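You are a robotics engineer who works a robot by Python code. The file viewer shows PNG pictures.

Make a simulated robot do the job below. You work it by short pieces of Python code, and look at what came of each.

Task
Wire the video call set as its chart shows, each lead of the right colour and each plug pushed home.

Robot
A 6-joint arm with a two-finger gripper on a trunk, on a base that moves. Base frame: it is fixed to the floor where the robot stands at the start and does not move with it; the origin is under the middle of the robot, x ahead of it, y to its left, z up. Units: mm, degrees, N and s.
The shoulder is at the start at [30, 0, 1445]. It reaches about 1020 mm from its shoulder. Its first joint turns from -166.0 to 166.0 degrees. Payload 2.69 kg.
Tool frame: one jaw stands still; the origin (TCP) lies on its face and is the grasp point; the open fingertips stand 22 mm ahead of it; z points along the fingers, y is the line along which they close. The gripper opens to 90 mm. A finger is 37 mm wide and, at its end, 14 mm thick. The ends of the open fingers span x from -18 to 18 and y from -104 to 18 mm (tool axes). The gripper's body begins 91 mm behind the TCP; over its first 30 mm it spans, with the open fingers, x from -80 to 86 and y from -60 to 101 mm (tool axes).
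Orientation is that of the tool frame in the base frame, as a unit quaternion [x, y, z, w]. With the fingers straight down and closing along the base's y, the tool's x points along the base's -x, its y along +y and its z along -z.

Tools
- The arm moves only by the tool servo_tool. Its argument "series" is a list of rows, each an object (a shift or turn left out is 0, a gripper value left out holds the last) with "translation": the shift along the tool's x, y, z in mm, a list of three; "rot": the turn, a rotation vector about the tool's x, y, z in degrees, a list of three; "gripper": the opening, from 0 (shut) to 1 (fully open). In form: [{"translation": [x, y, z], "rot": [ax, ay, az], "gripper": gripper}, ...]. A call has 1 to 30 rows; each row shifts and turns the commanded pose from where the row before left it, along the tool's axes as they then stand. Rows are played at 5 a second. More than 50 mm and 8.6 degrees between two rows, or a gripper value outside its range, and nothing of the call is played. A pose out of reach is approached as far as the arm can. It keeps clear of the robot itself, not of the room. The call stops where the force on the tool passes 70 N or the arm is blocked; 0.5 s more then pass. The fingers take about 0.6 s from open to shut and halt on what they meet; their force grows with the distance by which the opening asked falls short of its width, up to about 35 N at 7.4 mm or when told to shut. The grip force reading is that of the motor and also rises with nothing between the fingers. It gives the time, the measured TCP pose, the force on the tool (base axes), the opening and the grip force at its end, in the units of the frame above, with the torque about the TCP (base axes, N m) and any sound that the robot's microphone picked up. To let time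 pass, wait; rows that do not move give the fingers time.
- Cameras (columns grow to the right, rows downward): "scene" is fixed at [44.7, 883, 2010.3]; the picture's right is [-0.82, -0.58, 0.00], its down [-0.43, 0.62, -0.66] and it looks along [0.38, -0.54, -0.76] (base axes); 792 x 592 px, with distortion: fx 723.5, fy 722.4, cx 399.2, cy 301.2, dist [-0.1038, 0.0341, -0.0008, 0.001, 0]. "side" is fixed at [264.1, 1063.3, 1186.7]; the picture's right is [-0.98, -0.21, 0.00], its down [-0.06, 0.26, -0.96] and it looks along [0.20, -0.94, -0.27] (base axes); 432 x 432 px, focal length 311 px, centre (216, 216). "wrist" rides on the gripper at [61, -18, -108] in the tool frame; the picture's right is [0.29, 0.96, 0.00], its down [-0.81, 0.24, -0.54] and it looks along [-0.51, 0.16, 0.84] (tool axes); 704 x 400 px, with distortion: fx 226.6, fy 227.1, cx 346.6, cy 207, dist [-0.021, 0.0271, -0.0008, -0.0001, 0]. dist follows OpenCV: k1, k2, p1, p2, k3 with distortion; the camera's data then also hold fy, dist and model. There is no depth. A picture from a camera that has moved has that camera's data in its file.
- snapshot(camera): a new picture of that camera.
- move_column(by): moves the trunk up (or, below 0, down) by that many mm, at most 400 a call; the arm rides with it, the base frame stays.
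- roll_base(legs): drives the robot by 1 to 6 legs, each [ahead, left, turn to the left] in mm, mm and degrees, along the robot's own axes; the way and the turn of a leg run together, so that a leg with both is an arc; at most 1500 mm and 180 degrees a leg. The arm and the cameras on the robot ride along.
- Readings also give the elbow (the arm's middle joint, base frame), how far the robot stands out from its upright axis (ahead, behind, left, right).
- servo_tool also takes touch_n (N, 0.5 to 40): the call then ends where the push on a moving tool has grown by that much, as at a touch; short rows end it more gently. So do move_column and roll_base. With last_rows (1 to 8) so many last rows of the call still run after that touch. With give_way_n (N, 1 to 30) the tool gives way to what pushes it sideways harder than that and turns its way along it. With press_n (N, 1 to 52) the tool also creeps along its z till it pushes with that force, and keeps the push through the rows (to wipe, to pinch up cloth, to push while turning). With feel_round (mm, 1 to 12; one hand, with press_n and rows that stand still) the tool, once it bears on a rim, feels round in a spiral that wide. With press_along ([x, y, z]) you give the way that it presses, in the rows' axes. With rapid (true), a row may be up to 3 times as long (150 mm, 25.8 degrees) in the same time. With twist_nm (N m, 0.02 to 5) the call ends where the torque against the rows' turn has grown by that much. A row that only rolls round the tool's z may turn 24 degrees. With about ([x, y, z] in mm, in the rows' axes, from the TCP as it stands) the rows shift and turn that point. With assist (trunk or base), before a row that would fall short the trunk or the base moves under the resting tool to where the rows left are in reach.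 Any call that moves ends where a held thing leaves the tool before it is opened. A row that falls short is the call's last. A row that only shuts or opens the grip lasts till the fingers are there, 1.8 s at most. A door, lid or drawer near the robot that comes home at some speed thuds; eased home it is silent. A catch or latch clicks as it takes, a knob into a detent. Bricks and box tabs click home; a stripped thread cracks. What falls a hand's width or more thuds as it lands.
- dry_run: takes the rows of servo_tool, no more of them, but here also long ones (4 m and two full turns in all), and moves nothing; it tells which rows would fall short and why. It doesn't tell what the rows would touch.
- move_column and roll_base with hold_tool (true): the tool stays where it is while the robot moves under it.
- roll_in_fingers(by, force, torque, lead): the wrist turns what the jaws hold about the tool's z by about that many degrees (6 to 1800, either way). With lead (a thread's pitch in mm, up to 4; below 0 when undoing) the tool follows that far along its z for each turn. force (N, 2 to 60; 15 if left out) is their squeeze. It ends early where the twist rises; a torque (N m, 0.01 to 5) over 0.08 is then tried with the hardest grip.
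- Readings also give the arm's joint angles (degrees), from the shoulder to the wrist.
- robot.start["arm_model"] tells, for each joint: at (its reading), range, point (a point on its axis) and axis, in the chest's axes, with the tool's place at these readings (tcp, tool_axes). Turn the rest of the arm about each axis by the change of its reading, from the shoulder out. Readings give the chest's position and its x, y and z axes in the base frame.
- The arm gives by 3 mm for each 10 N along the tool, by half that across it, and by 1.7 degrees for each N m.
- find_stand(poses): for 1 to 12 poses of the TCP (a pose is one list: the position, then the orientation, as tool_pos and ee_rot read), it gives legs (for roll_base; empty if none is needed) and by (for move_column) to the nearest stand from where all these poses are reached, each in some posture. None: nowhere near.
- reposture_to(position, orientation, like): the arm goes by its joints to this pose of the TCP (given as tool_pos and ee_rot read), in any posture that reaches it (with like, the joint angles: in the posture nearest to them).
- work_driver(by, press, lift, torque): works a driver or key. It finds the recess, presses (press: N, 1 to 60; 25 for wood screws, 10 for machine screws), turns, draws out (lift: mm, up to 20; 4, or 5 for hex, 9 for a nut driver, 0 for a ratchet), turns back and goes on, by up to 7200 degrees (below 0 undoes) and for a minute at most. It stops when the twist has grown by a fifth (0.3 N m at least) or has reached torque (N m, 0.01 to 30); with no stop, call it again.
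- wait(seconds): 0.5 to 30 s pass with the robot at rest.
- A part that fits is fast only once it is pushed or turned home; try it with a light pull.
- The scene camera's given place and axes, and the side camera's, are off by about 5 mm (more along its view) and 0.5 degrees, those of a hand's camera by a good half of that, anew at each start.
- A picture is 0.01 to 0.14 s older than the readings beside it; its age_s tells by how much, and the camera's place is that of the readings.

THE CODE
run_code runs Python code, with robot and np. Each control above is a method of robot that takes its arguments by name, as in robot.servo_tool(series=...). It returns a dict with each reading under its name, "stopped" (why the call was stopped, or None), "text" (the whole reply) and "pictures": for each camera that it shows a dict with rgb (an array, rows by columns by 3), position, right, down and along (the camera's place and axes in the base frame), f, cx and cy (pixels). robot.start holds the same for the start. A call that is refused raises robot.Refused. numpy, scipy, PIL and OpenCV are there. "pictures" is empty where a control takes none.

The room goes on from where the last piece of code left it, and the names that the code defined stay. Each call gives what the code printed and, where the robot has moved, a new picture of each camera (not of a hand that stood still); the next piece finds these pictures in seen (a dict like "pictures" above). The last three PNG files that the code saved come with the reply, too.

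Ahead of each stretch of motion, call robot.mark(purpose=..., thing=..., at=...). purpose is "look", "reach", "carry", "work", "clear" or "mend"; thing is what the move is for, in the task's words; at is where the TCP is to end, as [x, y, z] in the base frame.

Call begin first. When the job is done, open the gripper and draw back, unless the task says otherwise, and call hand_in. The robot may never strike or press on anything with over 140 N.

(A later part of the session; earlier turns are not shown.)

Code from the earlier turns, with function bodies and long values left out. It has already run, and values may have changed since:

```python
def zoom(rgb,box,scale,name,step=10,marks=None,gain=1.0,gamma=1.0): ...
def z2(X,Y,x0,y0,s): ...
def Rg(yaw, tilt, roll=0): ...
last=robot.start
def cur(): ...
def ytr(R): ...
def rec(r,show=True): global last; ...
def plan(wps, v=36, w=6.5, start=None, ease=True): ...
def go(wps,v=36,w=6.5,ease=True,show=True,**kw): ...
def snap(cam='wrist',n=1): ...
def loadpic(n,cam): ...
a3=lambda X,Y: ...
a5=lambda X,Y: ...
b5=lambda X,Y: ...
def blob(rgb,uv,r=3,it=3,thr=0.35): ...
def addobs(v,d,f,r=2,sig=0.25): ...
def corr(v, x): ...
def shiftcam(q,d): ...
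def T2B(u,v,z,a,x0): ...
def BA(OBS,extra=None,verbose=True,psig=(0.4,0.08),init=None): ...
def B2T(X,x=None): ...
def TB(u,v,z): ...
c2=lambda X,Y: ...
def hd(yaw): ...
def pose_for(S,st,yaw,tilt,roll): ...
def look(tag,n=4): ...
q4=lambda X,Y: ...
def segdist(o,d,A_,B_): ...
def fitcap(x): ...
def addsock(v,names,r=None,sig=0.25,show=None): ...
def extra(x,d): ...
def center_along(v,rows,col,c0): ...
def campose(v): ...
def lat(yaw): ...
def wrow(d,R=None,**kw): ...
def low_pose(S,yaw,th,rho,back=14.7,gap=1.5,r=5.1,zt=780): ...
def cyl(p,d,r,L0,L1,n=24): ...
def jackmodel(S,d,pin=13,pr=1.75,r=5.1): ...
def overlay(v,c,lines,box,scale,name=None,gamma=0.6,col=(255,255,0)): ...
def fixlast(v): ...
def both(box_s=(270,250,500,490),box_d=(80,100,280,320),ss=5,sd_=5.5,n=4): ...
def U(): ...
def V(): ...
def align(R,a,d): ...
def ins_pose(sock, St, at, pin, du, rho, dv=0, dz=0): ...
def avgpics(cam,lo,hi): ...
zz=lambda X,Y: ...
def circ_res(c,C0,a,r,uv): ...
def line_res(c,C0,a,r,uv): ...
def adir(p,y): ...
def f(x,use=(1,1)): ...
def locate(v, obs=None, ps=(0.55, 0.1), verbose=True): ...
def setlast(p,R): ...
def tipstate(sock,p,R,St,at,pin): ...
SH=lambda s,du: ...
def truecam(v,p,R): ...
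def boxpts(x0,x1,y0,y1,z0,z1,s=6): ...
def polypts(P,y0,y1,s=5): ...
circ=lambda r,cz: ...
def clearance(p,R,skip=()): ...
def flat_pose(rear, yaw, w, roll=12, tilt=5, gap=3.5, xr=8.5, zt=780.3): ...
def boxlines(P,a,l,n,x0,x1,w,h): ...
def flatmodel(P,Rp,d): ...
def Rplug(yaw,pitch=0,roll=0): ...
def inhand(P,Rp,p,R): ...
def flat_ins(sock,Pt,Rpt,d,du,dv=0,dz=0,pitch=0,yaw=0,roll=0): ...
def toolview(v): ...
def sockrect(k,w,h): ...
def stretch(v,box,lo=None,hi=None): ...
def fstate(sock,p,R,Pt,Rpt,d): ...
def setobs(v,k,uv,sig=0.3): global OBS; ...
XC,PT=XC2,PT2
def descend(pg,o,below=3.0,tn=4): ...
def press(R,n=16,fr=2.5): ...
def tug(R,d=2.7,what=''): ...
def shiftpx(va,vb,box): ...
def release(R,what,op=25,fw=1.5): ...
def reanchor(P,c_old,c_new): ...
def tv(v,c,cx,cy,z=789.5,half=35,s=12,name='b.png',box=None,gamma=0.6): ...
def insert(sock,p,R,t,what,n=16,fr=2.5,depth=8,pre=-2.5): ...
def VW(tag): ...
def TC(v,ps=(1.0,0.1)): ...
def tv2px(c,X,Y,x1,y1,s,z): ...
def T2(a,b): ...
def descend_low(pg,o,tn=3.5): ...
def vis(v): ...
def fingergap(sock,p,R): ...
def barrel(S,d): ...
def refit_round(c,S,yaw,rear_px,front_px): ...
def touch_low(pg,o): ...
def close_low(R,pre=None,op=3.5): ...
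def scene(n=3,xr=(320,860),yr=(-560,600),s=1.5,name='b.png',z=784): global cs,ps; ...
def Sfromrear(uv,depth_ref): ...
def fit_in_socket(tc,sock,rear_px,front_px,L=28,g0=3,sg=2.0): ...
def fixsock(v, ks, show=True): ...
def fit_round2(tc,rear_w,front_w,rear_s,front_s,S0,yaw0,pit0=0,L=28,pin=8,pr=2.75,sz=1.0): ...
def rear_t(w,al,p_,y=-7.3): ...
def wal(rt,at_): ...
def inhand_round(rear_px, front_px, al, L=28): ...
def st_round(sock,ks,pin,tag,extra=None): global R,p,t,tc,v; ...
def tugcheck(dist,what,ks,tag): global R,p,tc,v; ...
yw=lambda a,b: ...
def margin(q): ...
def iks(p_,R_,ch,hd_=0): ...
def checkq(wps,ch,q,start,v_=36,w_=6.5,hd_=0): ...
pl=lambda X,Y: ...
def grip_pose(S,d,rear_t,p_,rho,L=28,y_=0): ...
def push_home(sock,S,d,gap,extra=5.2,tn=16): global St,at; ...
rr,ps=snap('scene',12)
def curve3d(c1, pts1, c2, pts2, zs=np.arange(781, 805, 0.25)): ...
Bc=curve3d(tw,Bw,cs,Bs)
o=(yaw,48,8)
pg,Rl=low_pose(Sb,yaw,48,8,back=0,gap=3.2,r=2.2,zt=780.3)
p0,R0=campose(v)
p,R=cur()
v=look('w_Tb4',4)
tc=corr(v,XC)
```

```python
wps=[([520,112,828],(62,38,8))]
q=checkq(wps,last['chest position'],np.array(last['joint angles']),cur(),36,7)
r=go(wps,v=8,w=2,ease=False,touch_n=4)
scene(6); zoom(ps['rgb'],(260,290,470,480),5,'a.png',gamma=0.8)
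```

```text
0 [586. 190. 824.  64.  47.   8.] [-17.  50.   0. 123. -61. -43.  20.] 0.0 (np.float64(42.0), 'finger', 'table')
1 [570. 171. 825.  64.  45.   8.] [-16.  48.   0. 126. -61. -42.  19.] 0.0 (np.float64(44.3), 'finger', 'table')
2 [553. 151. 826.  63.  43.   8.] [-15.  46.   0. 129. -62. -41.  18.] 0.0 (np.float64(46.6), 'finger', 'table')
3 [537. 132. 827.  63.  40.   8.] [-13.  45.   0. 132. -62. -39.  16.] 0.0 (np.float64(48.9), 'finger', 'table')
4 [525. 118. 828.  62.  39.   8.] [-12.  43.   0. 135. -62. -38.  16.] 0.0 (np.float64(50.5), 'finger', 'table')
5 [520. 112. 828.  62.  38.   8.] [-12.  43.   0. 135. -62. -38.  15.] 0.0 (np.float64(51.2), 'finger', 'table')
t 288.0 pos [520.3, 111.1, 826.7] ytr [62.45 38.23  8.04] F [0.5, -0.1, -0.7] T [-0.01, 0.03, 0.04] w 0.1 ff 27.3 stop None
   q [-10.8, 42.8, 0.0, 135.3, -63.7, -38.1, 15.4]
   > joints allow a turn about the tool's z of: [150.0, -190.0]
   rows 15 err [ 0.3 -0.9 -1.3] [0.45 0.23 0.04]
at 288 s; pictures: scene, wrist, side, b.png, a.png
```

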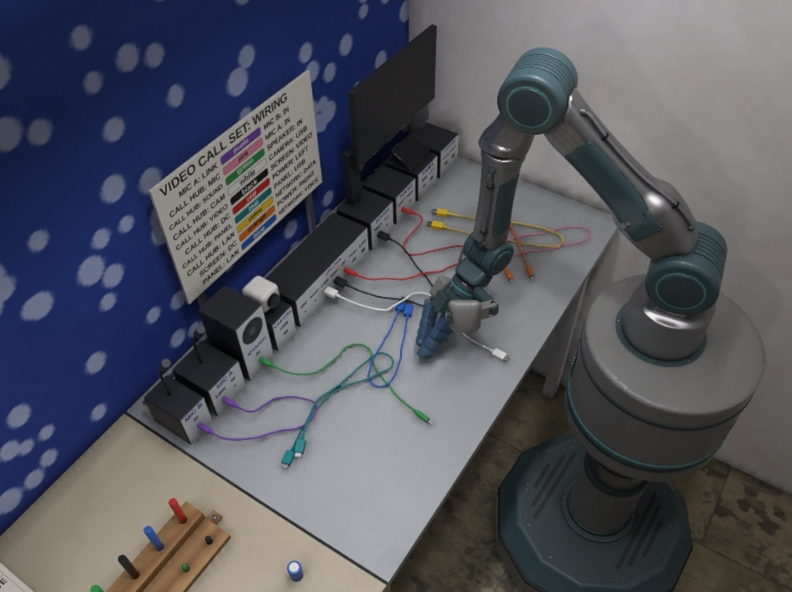

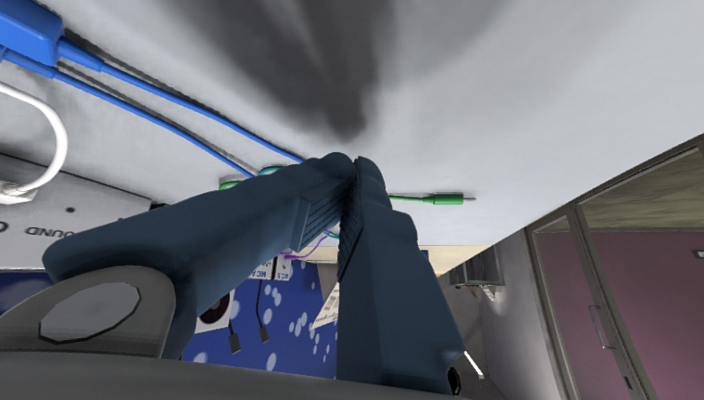

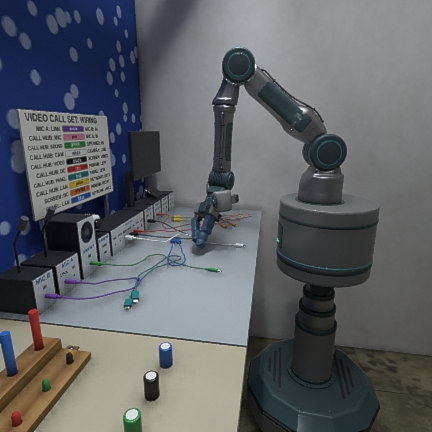

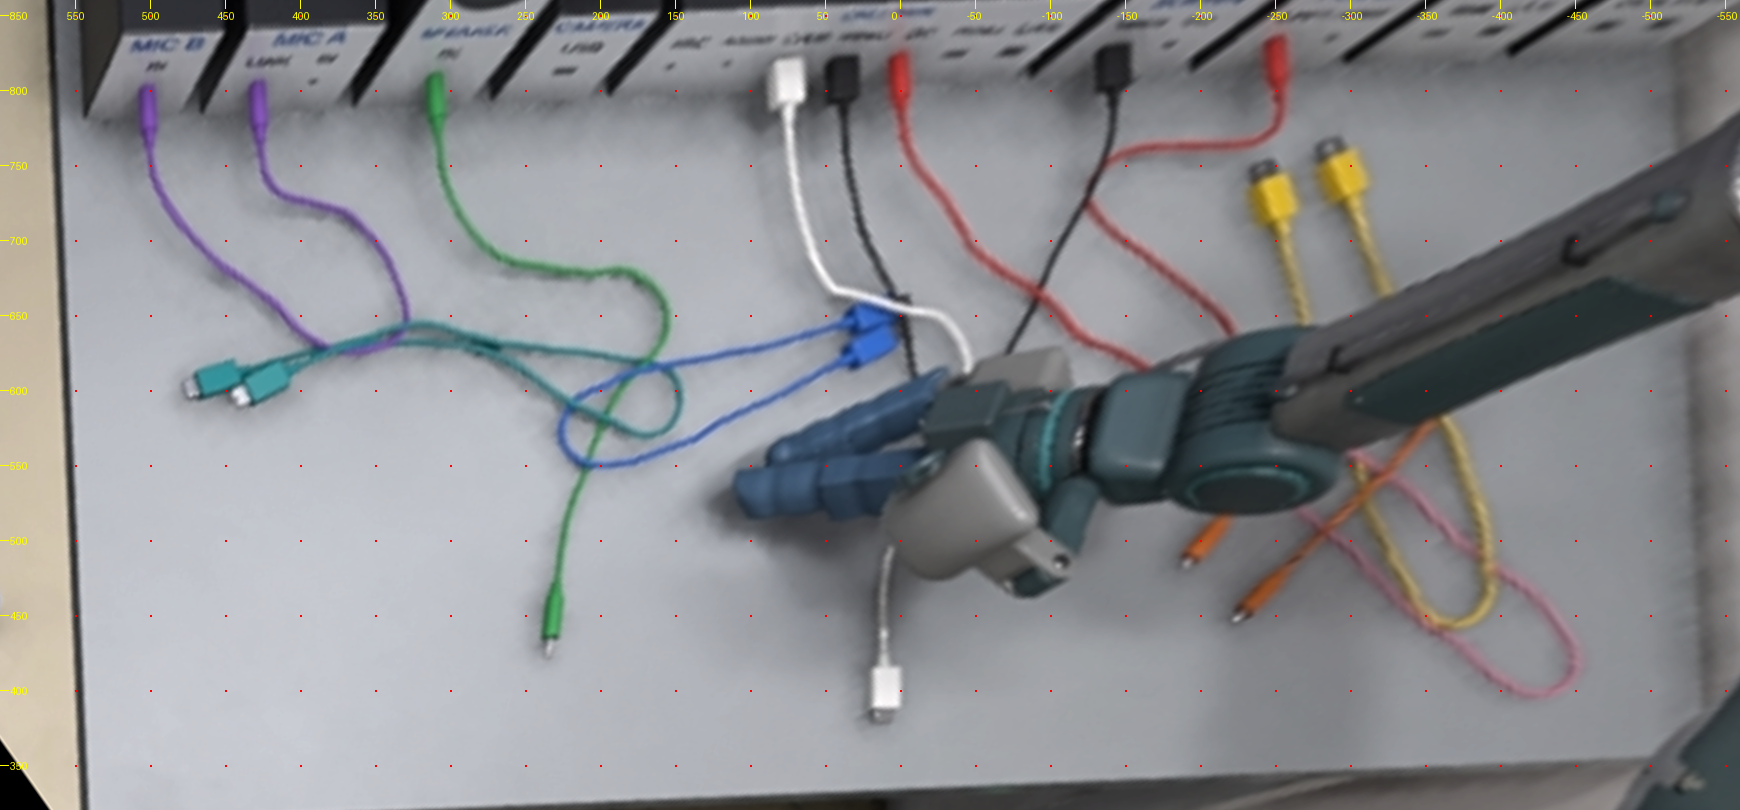

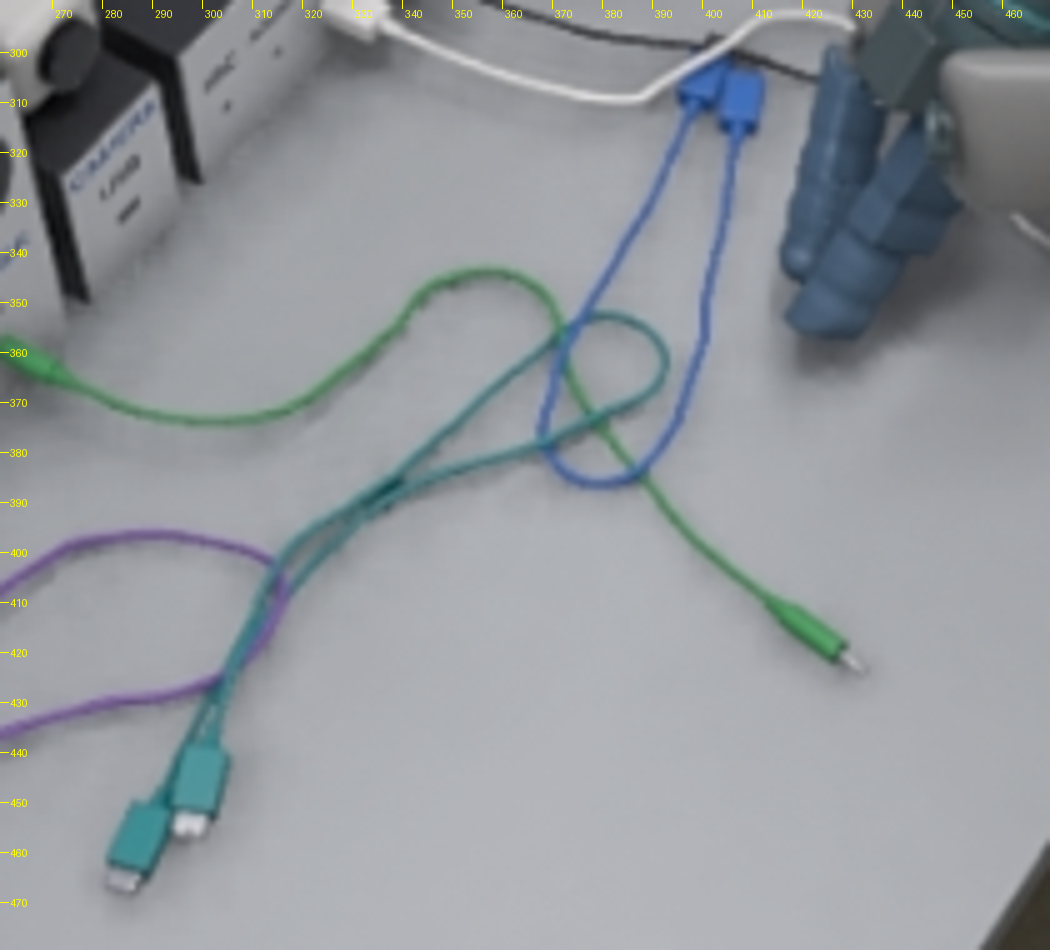

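```python
robot.mark(purpose='mend',thing='teal lead slipped from the fingers; find a new hold',at=cur()[0].tolist())
r=rec(robot.servo_tool(series=[{'gripper':30/90}]))
v=look('w_Tc1',6); print(vis(v)); tc=corr(v,XC)
overlay(v,tc,[],(190,130,430,250),7,'a.png',gamma=0.6)
rr,ps=snap('scene',16); ps['tag']='scene'; cs=corr(ps,XC); zoom(ps['rgb'],(275,335,410,470),9,'b.png',gamma=0.8)
rr,pp=snap('side',16); pp['tag']='side'; cd=corr(pp,XC); zoom(pp['rgb'],(115,240,205,315),14,'c.png',gamma=0.8)
```

```text
t 288.8 pos [520.5, 111.1, 826.5] ytr [62.47 38.04  8.16] F [-0.8, -0.8, -0.6] T [-0.06, 0.04, -0.03] w 30.2 ff 0.0 stop None
   q [-10.8, 42.8, 0.0, 135.3, -63.9, -38.0, 15.5]
   > mean force: [0.23, -0.21, 0.05]
   > joints allow a turn about the tool's z of: [150.0, -190.0]
{'micB': [285, 258], 'link': [267, 254], 'micA': [257, 251], 'spk': [227, 245], 'cam': [180, 234], 'hMIC': [119, 221], 'hSND': [67, 211]}
at 289 s; pictures: scene, wrist, side, a.png, b.png, c.png
```

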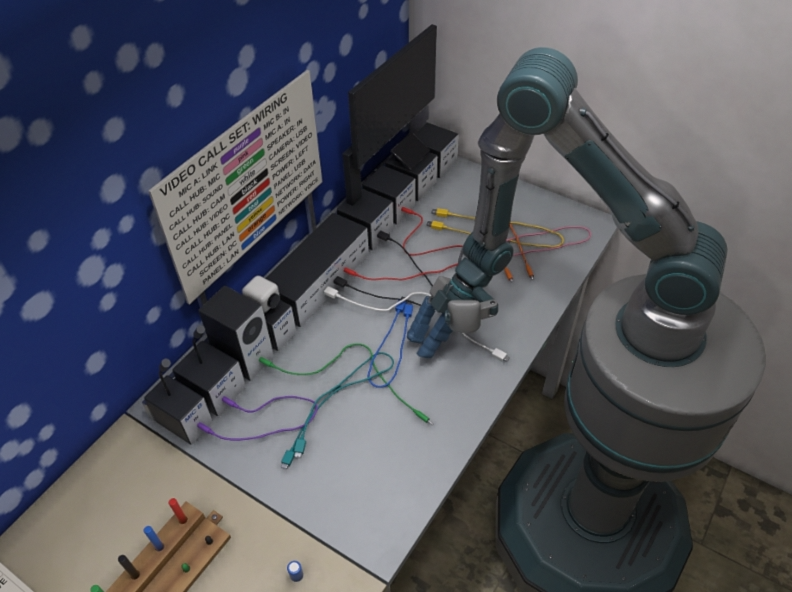

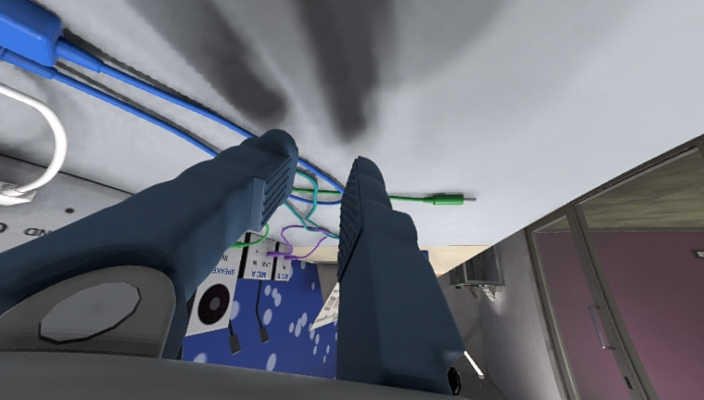

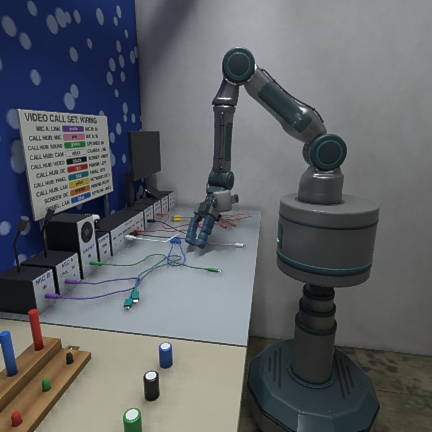

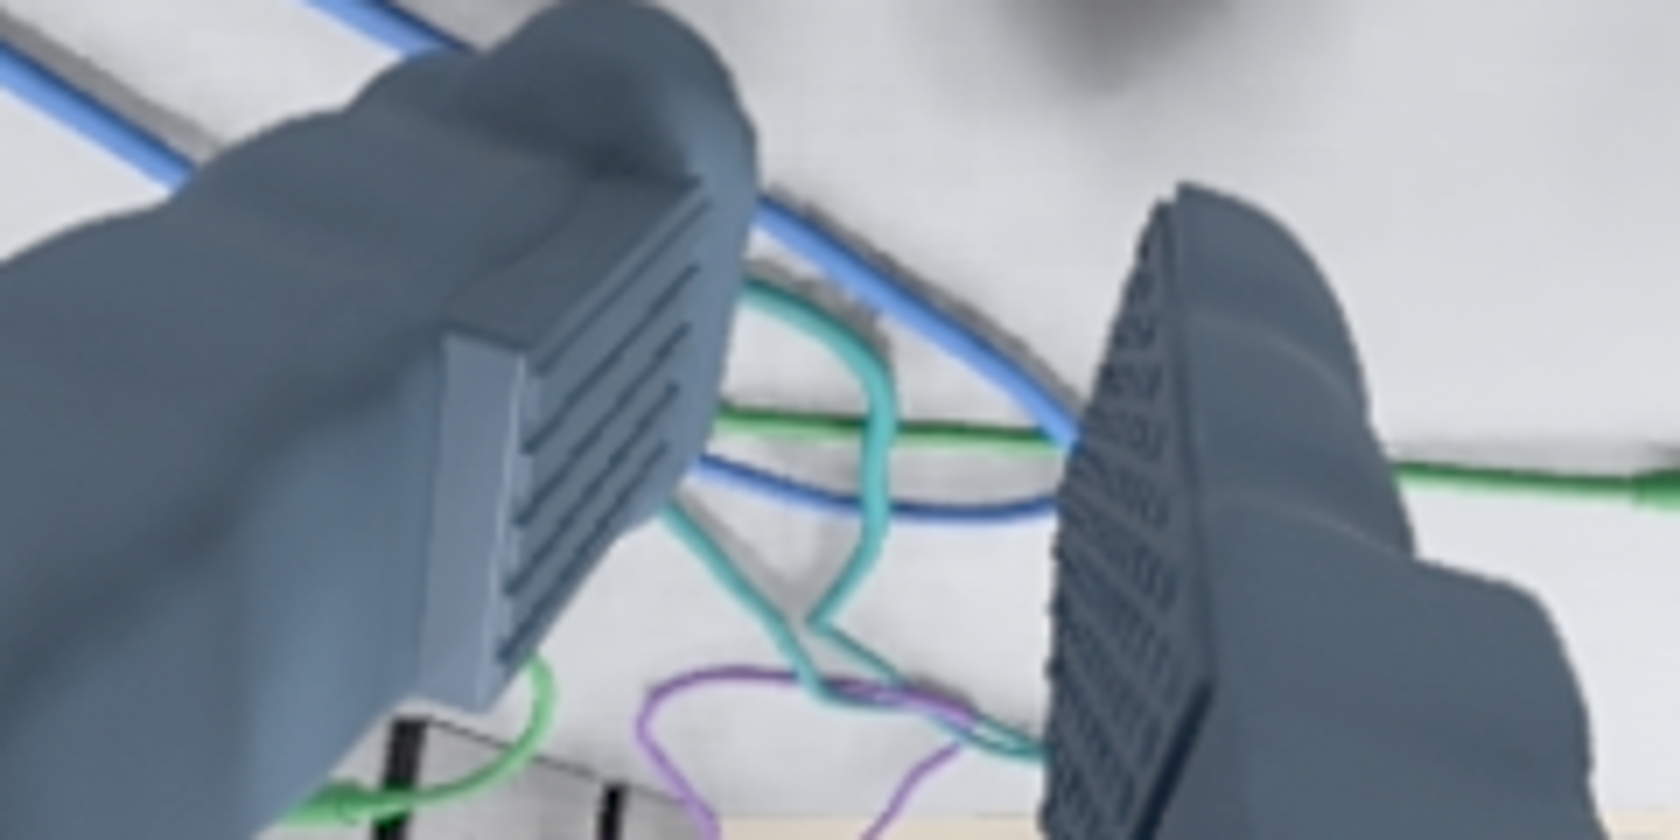

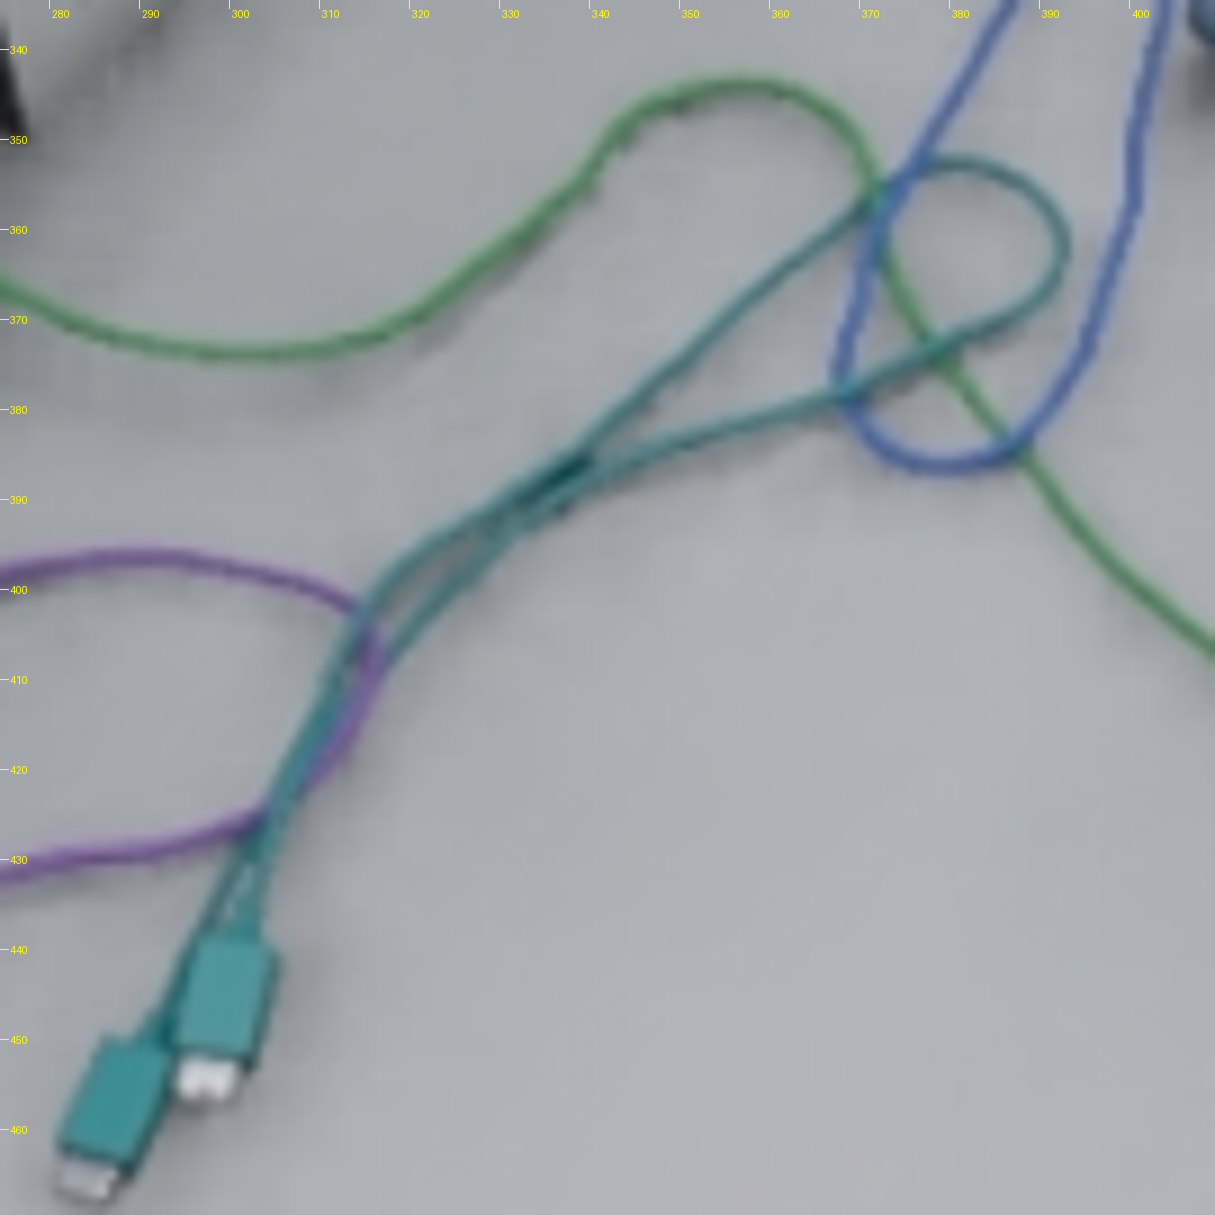

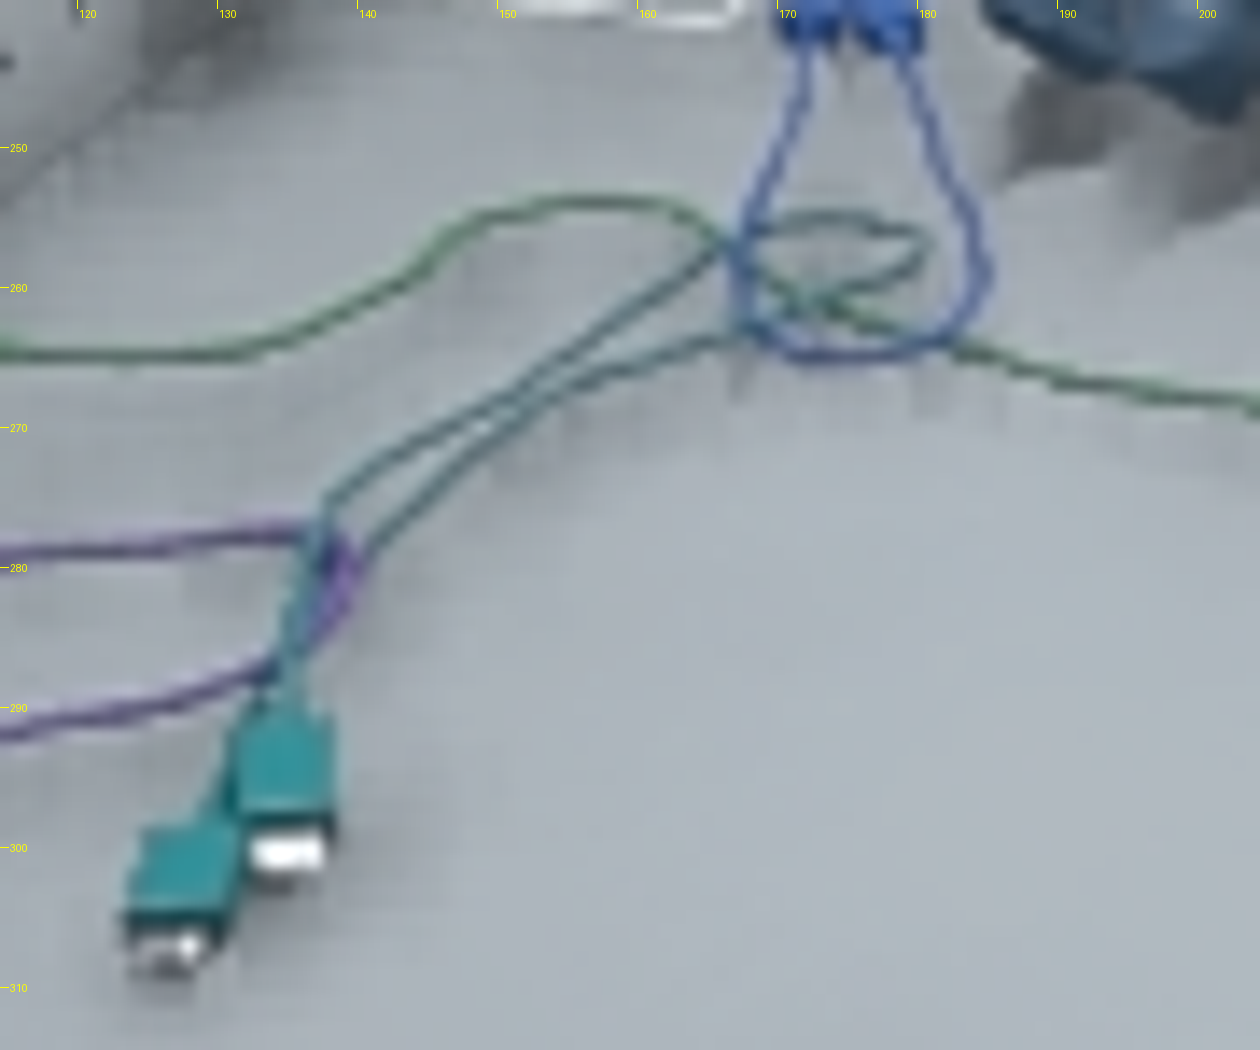

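```python
p,R,tc=fixsock(v,['hSND']); print(cur()[0])
Bw=[z2(*q,190,130,7) for q in ((750,288),(820,320),(870,365),(880,420),(878,460),(875,500),(872,545),(858,570),(845,590),(818,622),(860,652))]
Bs=[z2(*q,275,335,9) for q in ((945,160),(1010,178),(1050,210),(1063,250),(1045,295),(1000,325),(940,348),(850,392),(750,420),(670,445),(600,475),(520,530),(450,595),(385,665))]
Bc=curve3d(tc,Bw,cs,Bs)
Aw=[z2(*q,190,130,7) for q in ((675,515),(730,575),(780,630),(800,665),(820,692))]
As=[z2(*q,275,335,9) for q in ((880,195),(780,280),(680,368),(590,448),(500,505),(420,548),(375,595),(345,650))]
Ac=curve3d(tc,Aw,cs,As)
Lw=[z2(*q,190,130,7) for q in ((705,467),(800,495),(930,515),(1000,512),(1050,502))]
Ls=[z2(*q,275,335,9) for q in ((900,180),(865,250),(845,330),(845,400),(875,448),(930,467),(990,460),(1040,430),(1085,350))]
Lc=curve3d(tc,Lw,cs,Ls)
```

```text
locate d [ 0.29 -0.43  0.56  0.01 -0.03 -0.03] res [-0.2  0.2] p [520.08 110.2  826.72] [62.39 38.09  8.13]
[('hSND', [0.1, -0.1])]
[520.5 111.1 826.5]
[577.6 153.1 782.2] 0.09
[572.4 162.1 782.5] 0.07
[569.1 171.1 784.8] 0.01
[574.1 187.1 785.2] 0.02
[578.1 196.5 787.2] 0.0
[584.3 210.9 787.8] 0.0
[590.7 225.7 789.8] 0.03
[596.9 235.  790.8] 0.07
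[603.5 244.8 791. ] 0.0
[621.4 272.6 788.2] 0.0
[631.8 317.3 782. ] 0.05
[623.9 219.8 785. ] 0.0
[624.8 242.2 788.2] 0.03
[625.3 264.7 792. ] 0.03
[639.2 303.2 788.5] 0.0
[641.  318.3 790.8] 0.01
[605.1 195.2 787.2] 0.06
[597.1 210.9 786.2] 0.1
[580.8 225.1 785.2] 0.14
[569.4 226.7 784.8] 0.14
[559.8 222.7 785. ] 0.05
at 289 s; pictures: none, as the robot has not moved
```

```python
Sb=np.array([604.0,245.5,791]); yaw=56; o=(yaw,48,8)
pg,Rl=low_pose(Sb,yaw,48,8,back=0,gap=3.0,r=2.2,zt=780.3); print(pg,clearance(pg,Rl))
setlast(0.5*(p+cur()[0]),cur()[1])
robot.mark(purpose='mend',thing='pinch the teal lead anew',at=pg.tolist())
r=go([([570,195,836],(58,45,8),12),(pg+[0,0,18],o)],v=32,w=6)
v=look('w_Tc2',4); tc=corr(v,XC)
overlay(v,tc,[Bc,Ac],(260,70,440,210),7,'a.png',gamma=0.6)
```

```text
[600.48 243.09 808.49] [(np.float64(25.8), 'finger', 'table'), (np.float64(37.2), 'cam', 'table'), (np.float64(62.8), 'body', 'table')]
t 290.8 pos [603.0, 244.4, 828.9] ytr [55.65 48.02  8.04] F [-0.3, -0.5, 0.1] T [-0.03, -0.01, 0.01] w 11.8 ff 0.0 stop None
   q [-24.8, 49.4, 0.0, 120.9, -44.6, -41.3, 19.7]
   > joints allow a turn about the tool's z of: [150.0, -190.0]
   rows 7 err [2.52 1.31 2.41] [-0.35  0.02  0.04]
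at 291 s; pictures: scene, wrist, side, a.png
```

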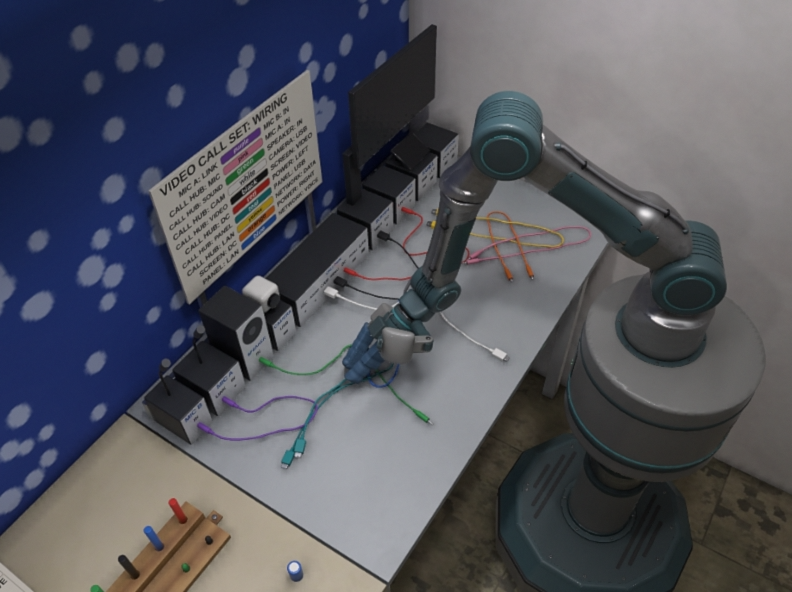

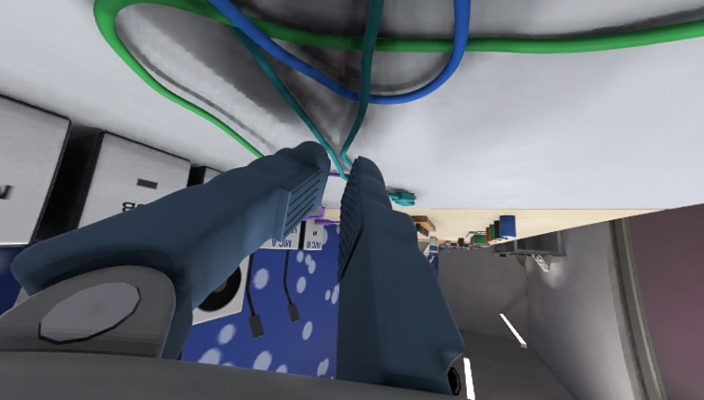

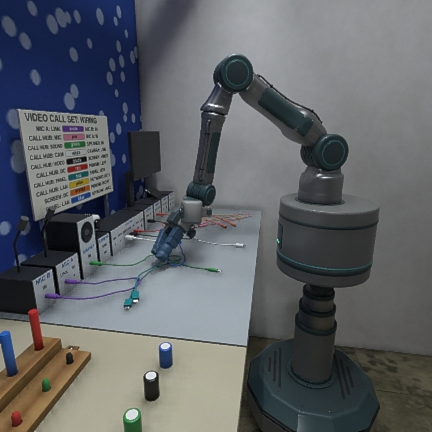

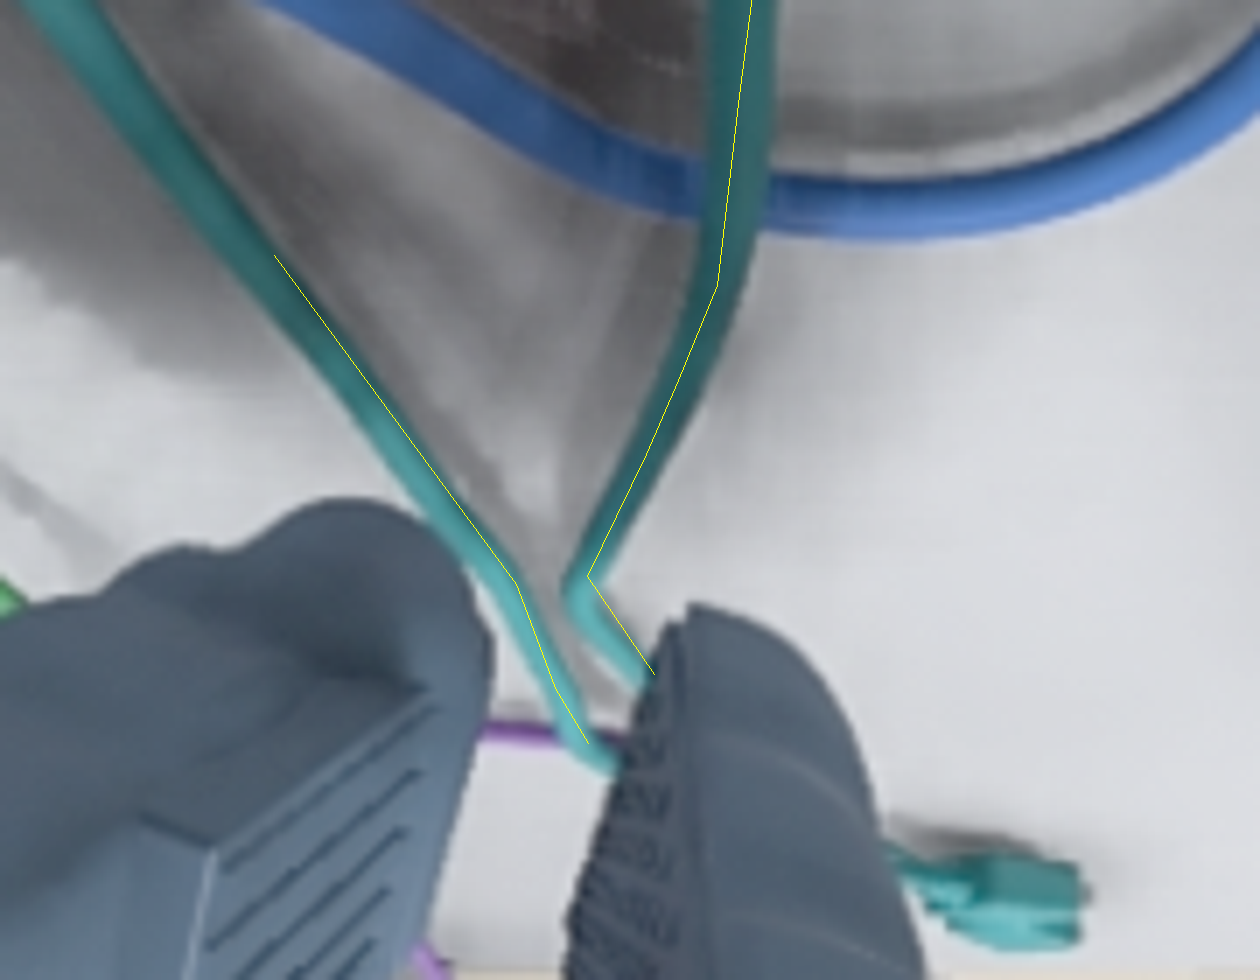

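```python
p0,R0=campose(v); setlast(0.5*(p0+cur()[0]),cur()[1])
pg=pg+0.5*lat(yaw)
rows,Q=plan([(pg+[0,0,12],o),(pg+[0,0,1],o)],v=4.5,w=2,ease=False)
r=rec(robot.servo_tool(series=rows+[wrow([0,0,-1.3],Rg(*o))]*5,touch_n=4))
v=look('w_Tc3',4); tc=corr(v,XC)
overlay(v,tc,[Bc],(290,110,410,210),9,'a.png',gamma=0.6)
```

```text
t 293.1 pos [599.3, 242.9, 806.7] ytr [55.78 48.06  8.08] F [-0.7, -0.3, 3.0] T [0.04, 0.05, -0.02] w 11.8 ff 0.0 stop stopped in row 9: the force on the tool changed by as much as was asked; the commanded pose now lies on the row's line, as far along as the tool got
   q [-24.9, 52.5, 0.0, 120.3, -42.6, -43.2, 17.1]
   > joints allow a turn about the tool's z of: [150.0, -190.0]
   > stopped in row 9: the force on the tool changed by as much as was asked; the commanded pose now lies on the row's line, as far along as the tool got
at 293 s; pictures: scene, wrist, side, a.png
```

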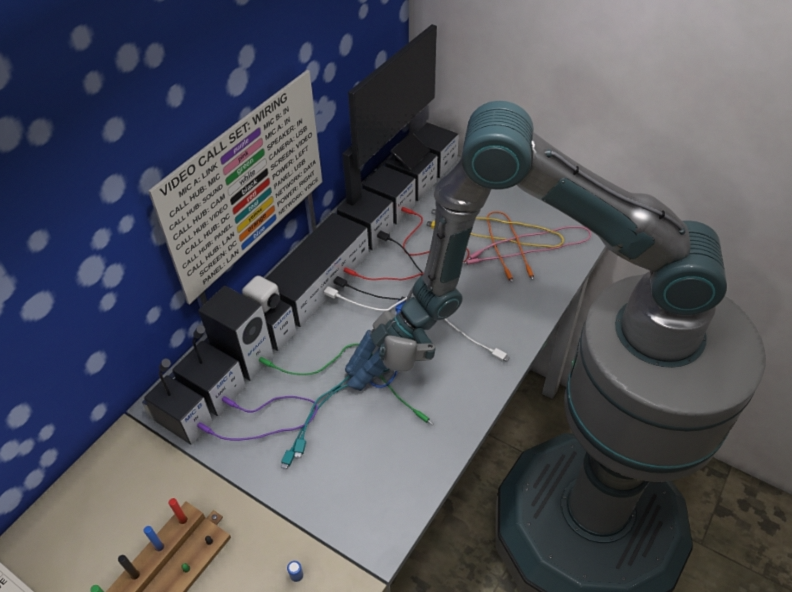

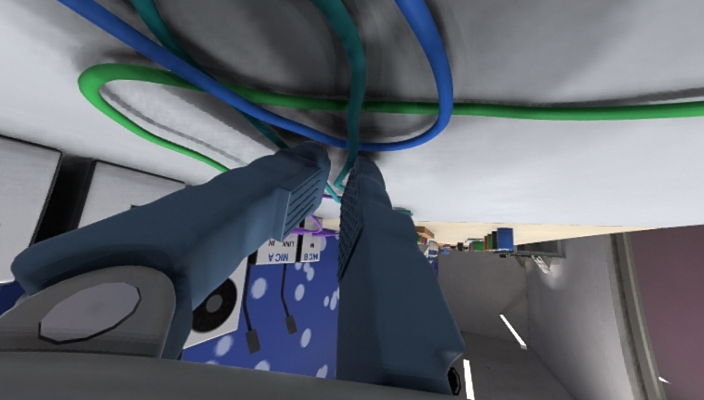

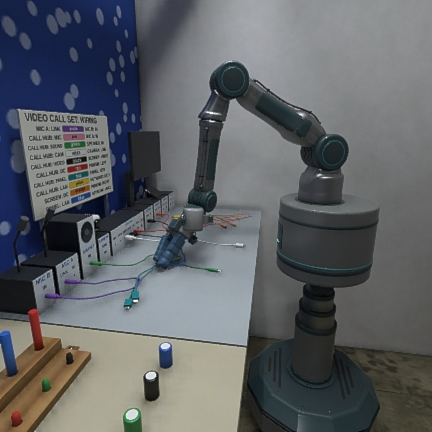

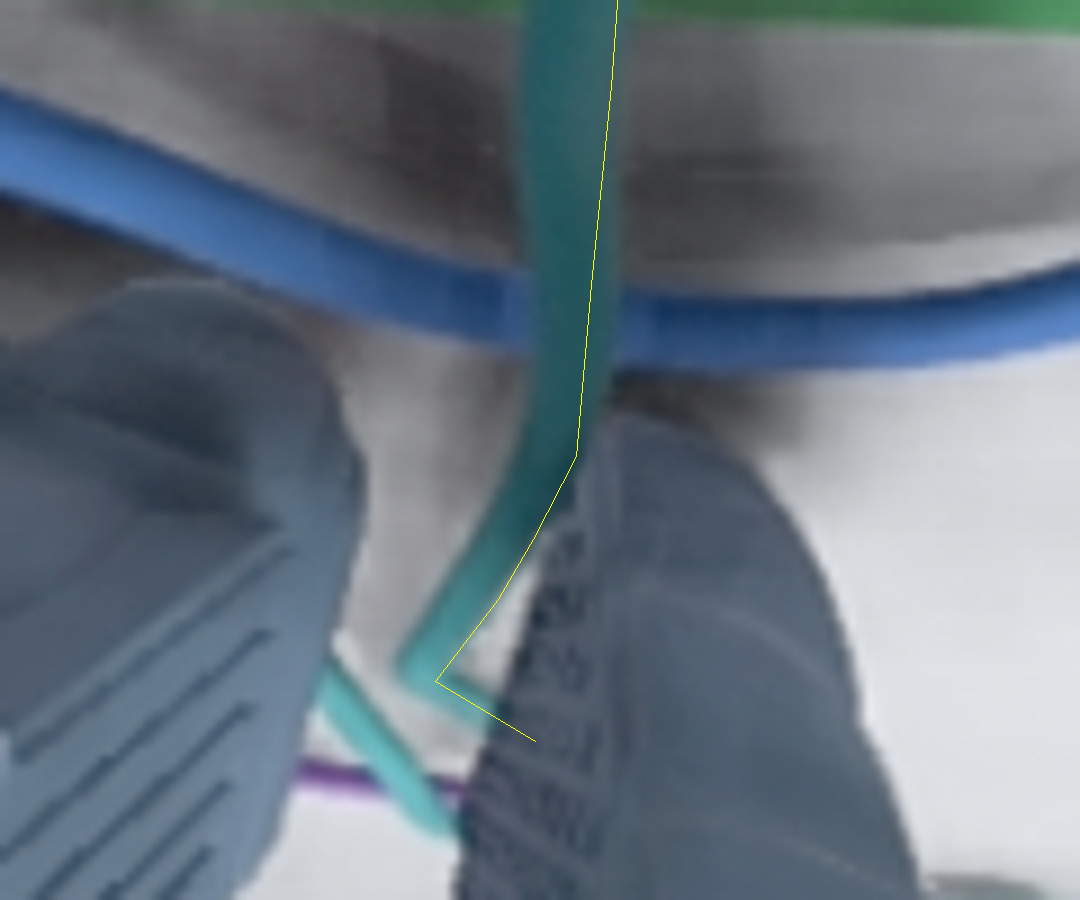

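```python
R=cur()[1]
r=rec(robot.servo_tool(series=[wrow([0,0,-1.2],R),{'gripper':0},{},{}]))
v=look('w_Tc4',4); tc=corr(v,XC)
overlay(v,tc,[],(290,110,410,210),9,'a.png',gamma=0.6)
```

```text
t 294.2 pos [599.5, 242.8, 806.7] ytr [56.39 47.91  8.21] F [-3.6, 1.2, 6.4] T [0.05, 0.09, 0.05] w 0.3 ff 35.3 stop None
   q [-24.6, 52.6, 0.0, 119.9, -44.0, -43.0, 17.9]
   > mean force: [-3.39, 0.39, 5.54]
   > joints allow a turn about the tool's z of: [150.0, -190.0]
at 294 s; pictures: scene, wrist, side, a.png
```

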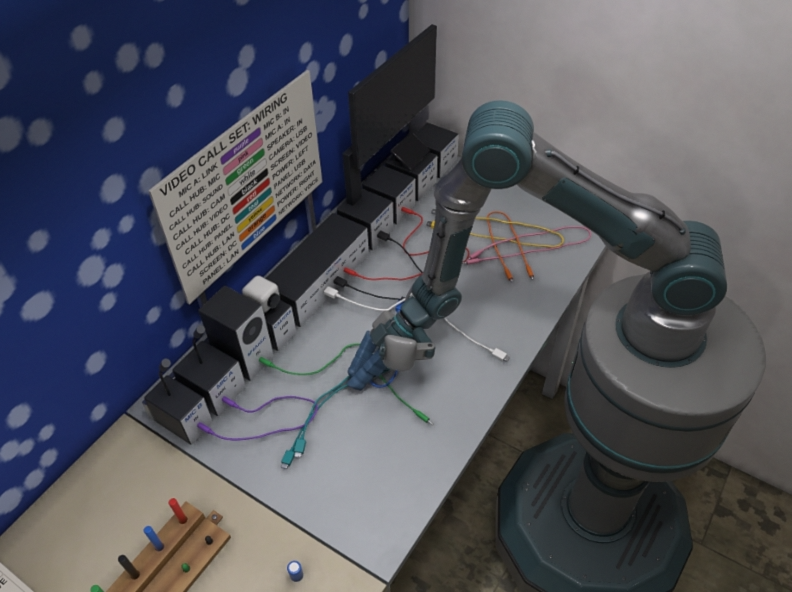

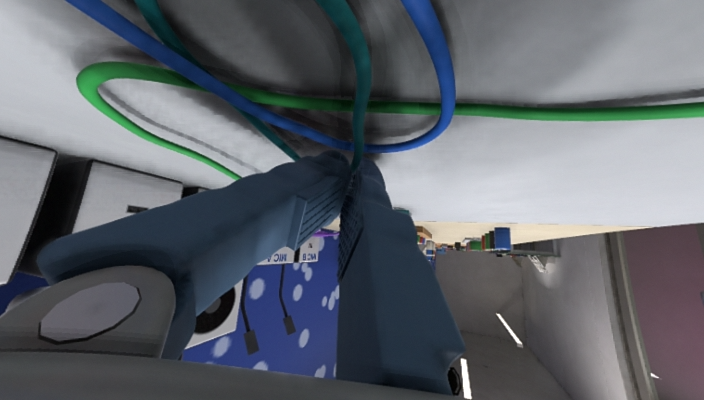

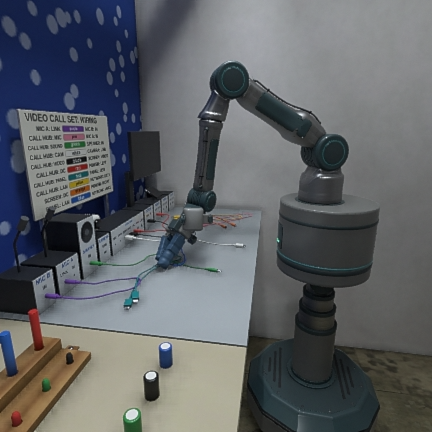

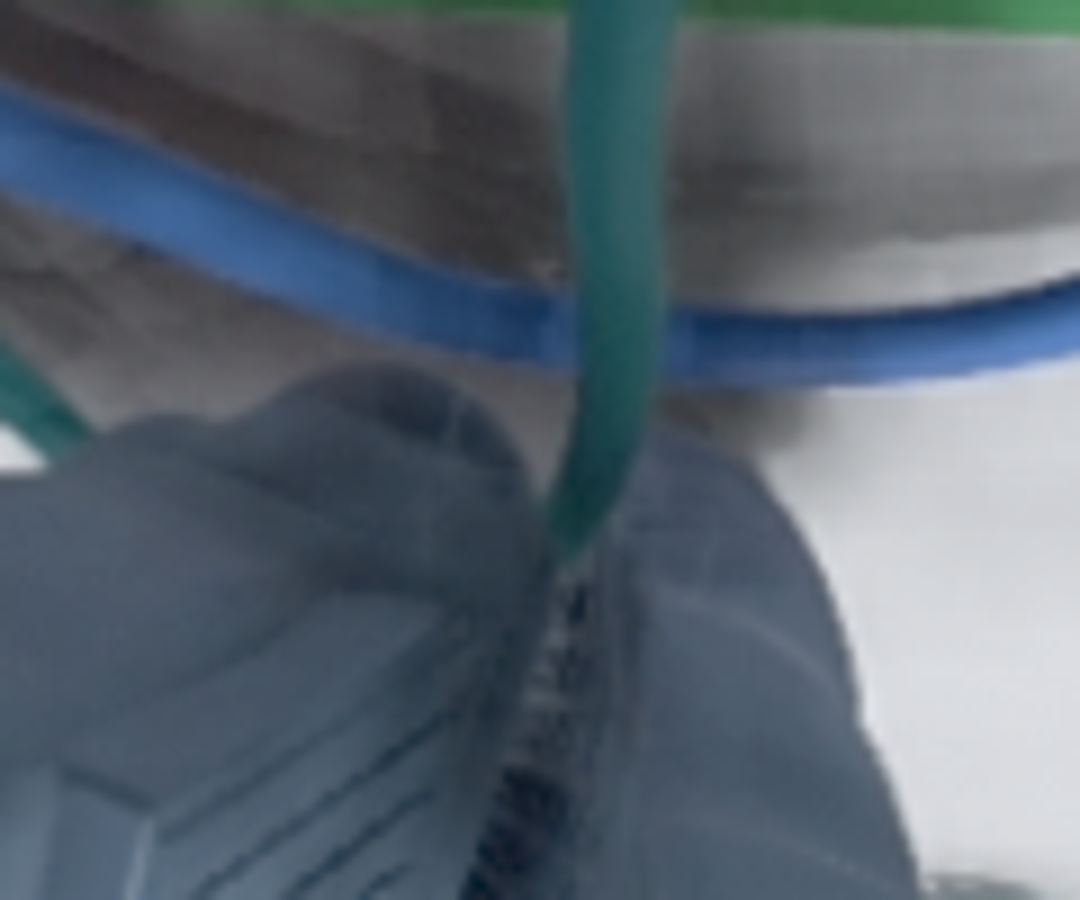

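```python
p,R=cur()
robot.mark(purpose='work',thing='draw the teal lead out of the purple loop',at=[500,95,826])
r=go([(p+[-3,-4,14],(56,47,8)),([548,165,826],(57,41,8))],v=14,w=3)
v=look('w_Tc5',4); tc=corr(v,XC)
scene(6); zoom(ps['rgb'],(260,290,470,480),5,'a.png',gamma=0.8)
```

```text
t 296.8 pos [547.3, 164.7, 821.9] ytr [56.9  41.05  7.85] F [0.7, 1.3, 0.2] T [0.04, -0.03, 0.01] w 0.3 ff 35.0 stop None
   q [-18.5, 45.2, 0.0, 131.8, -49.8, -39.9, 15.1]
   > joints allow a turn about the tool's z of: [150.0, -180.0]
   rows 10 err [-0.7 -0.3 -4.1] [-0.1   0.05 -0.15]
at 297 s; pictures: scene, wrist, side, b.png, a.png
```

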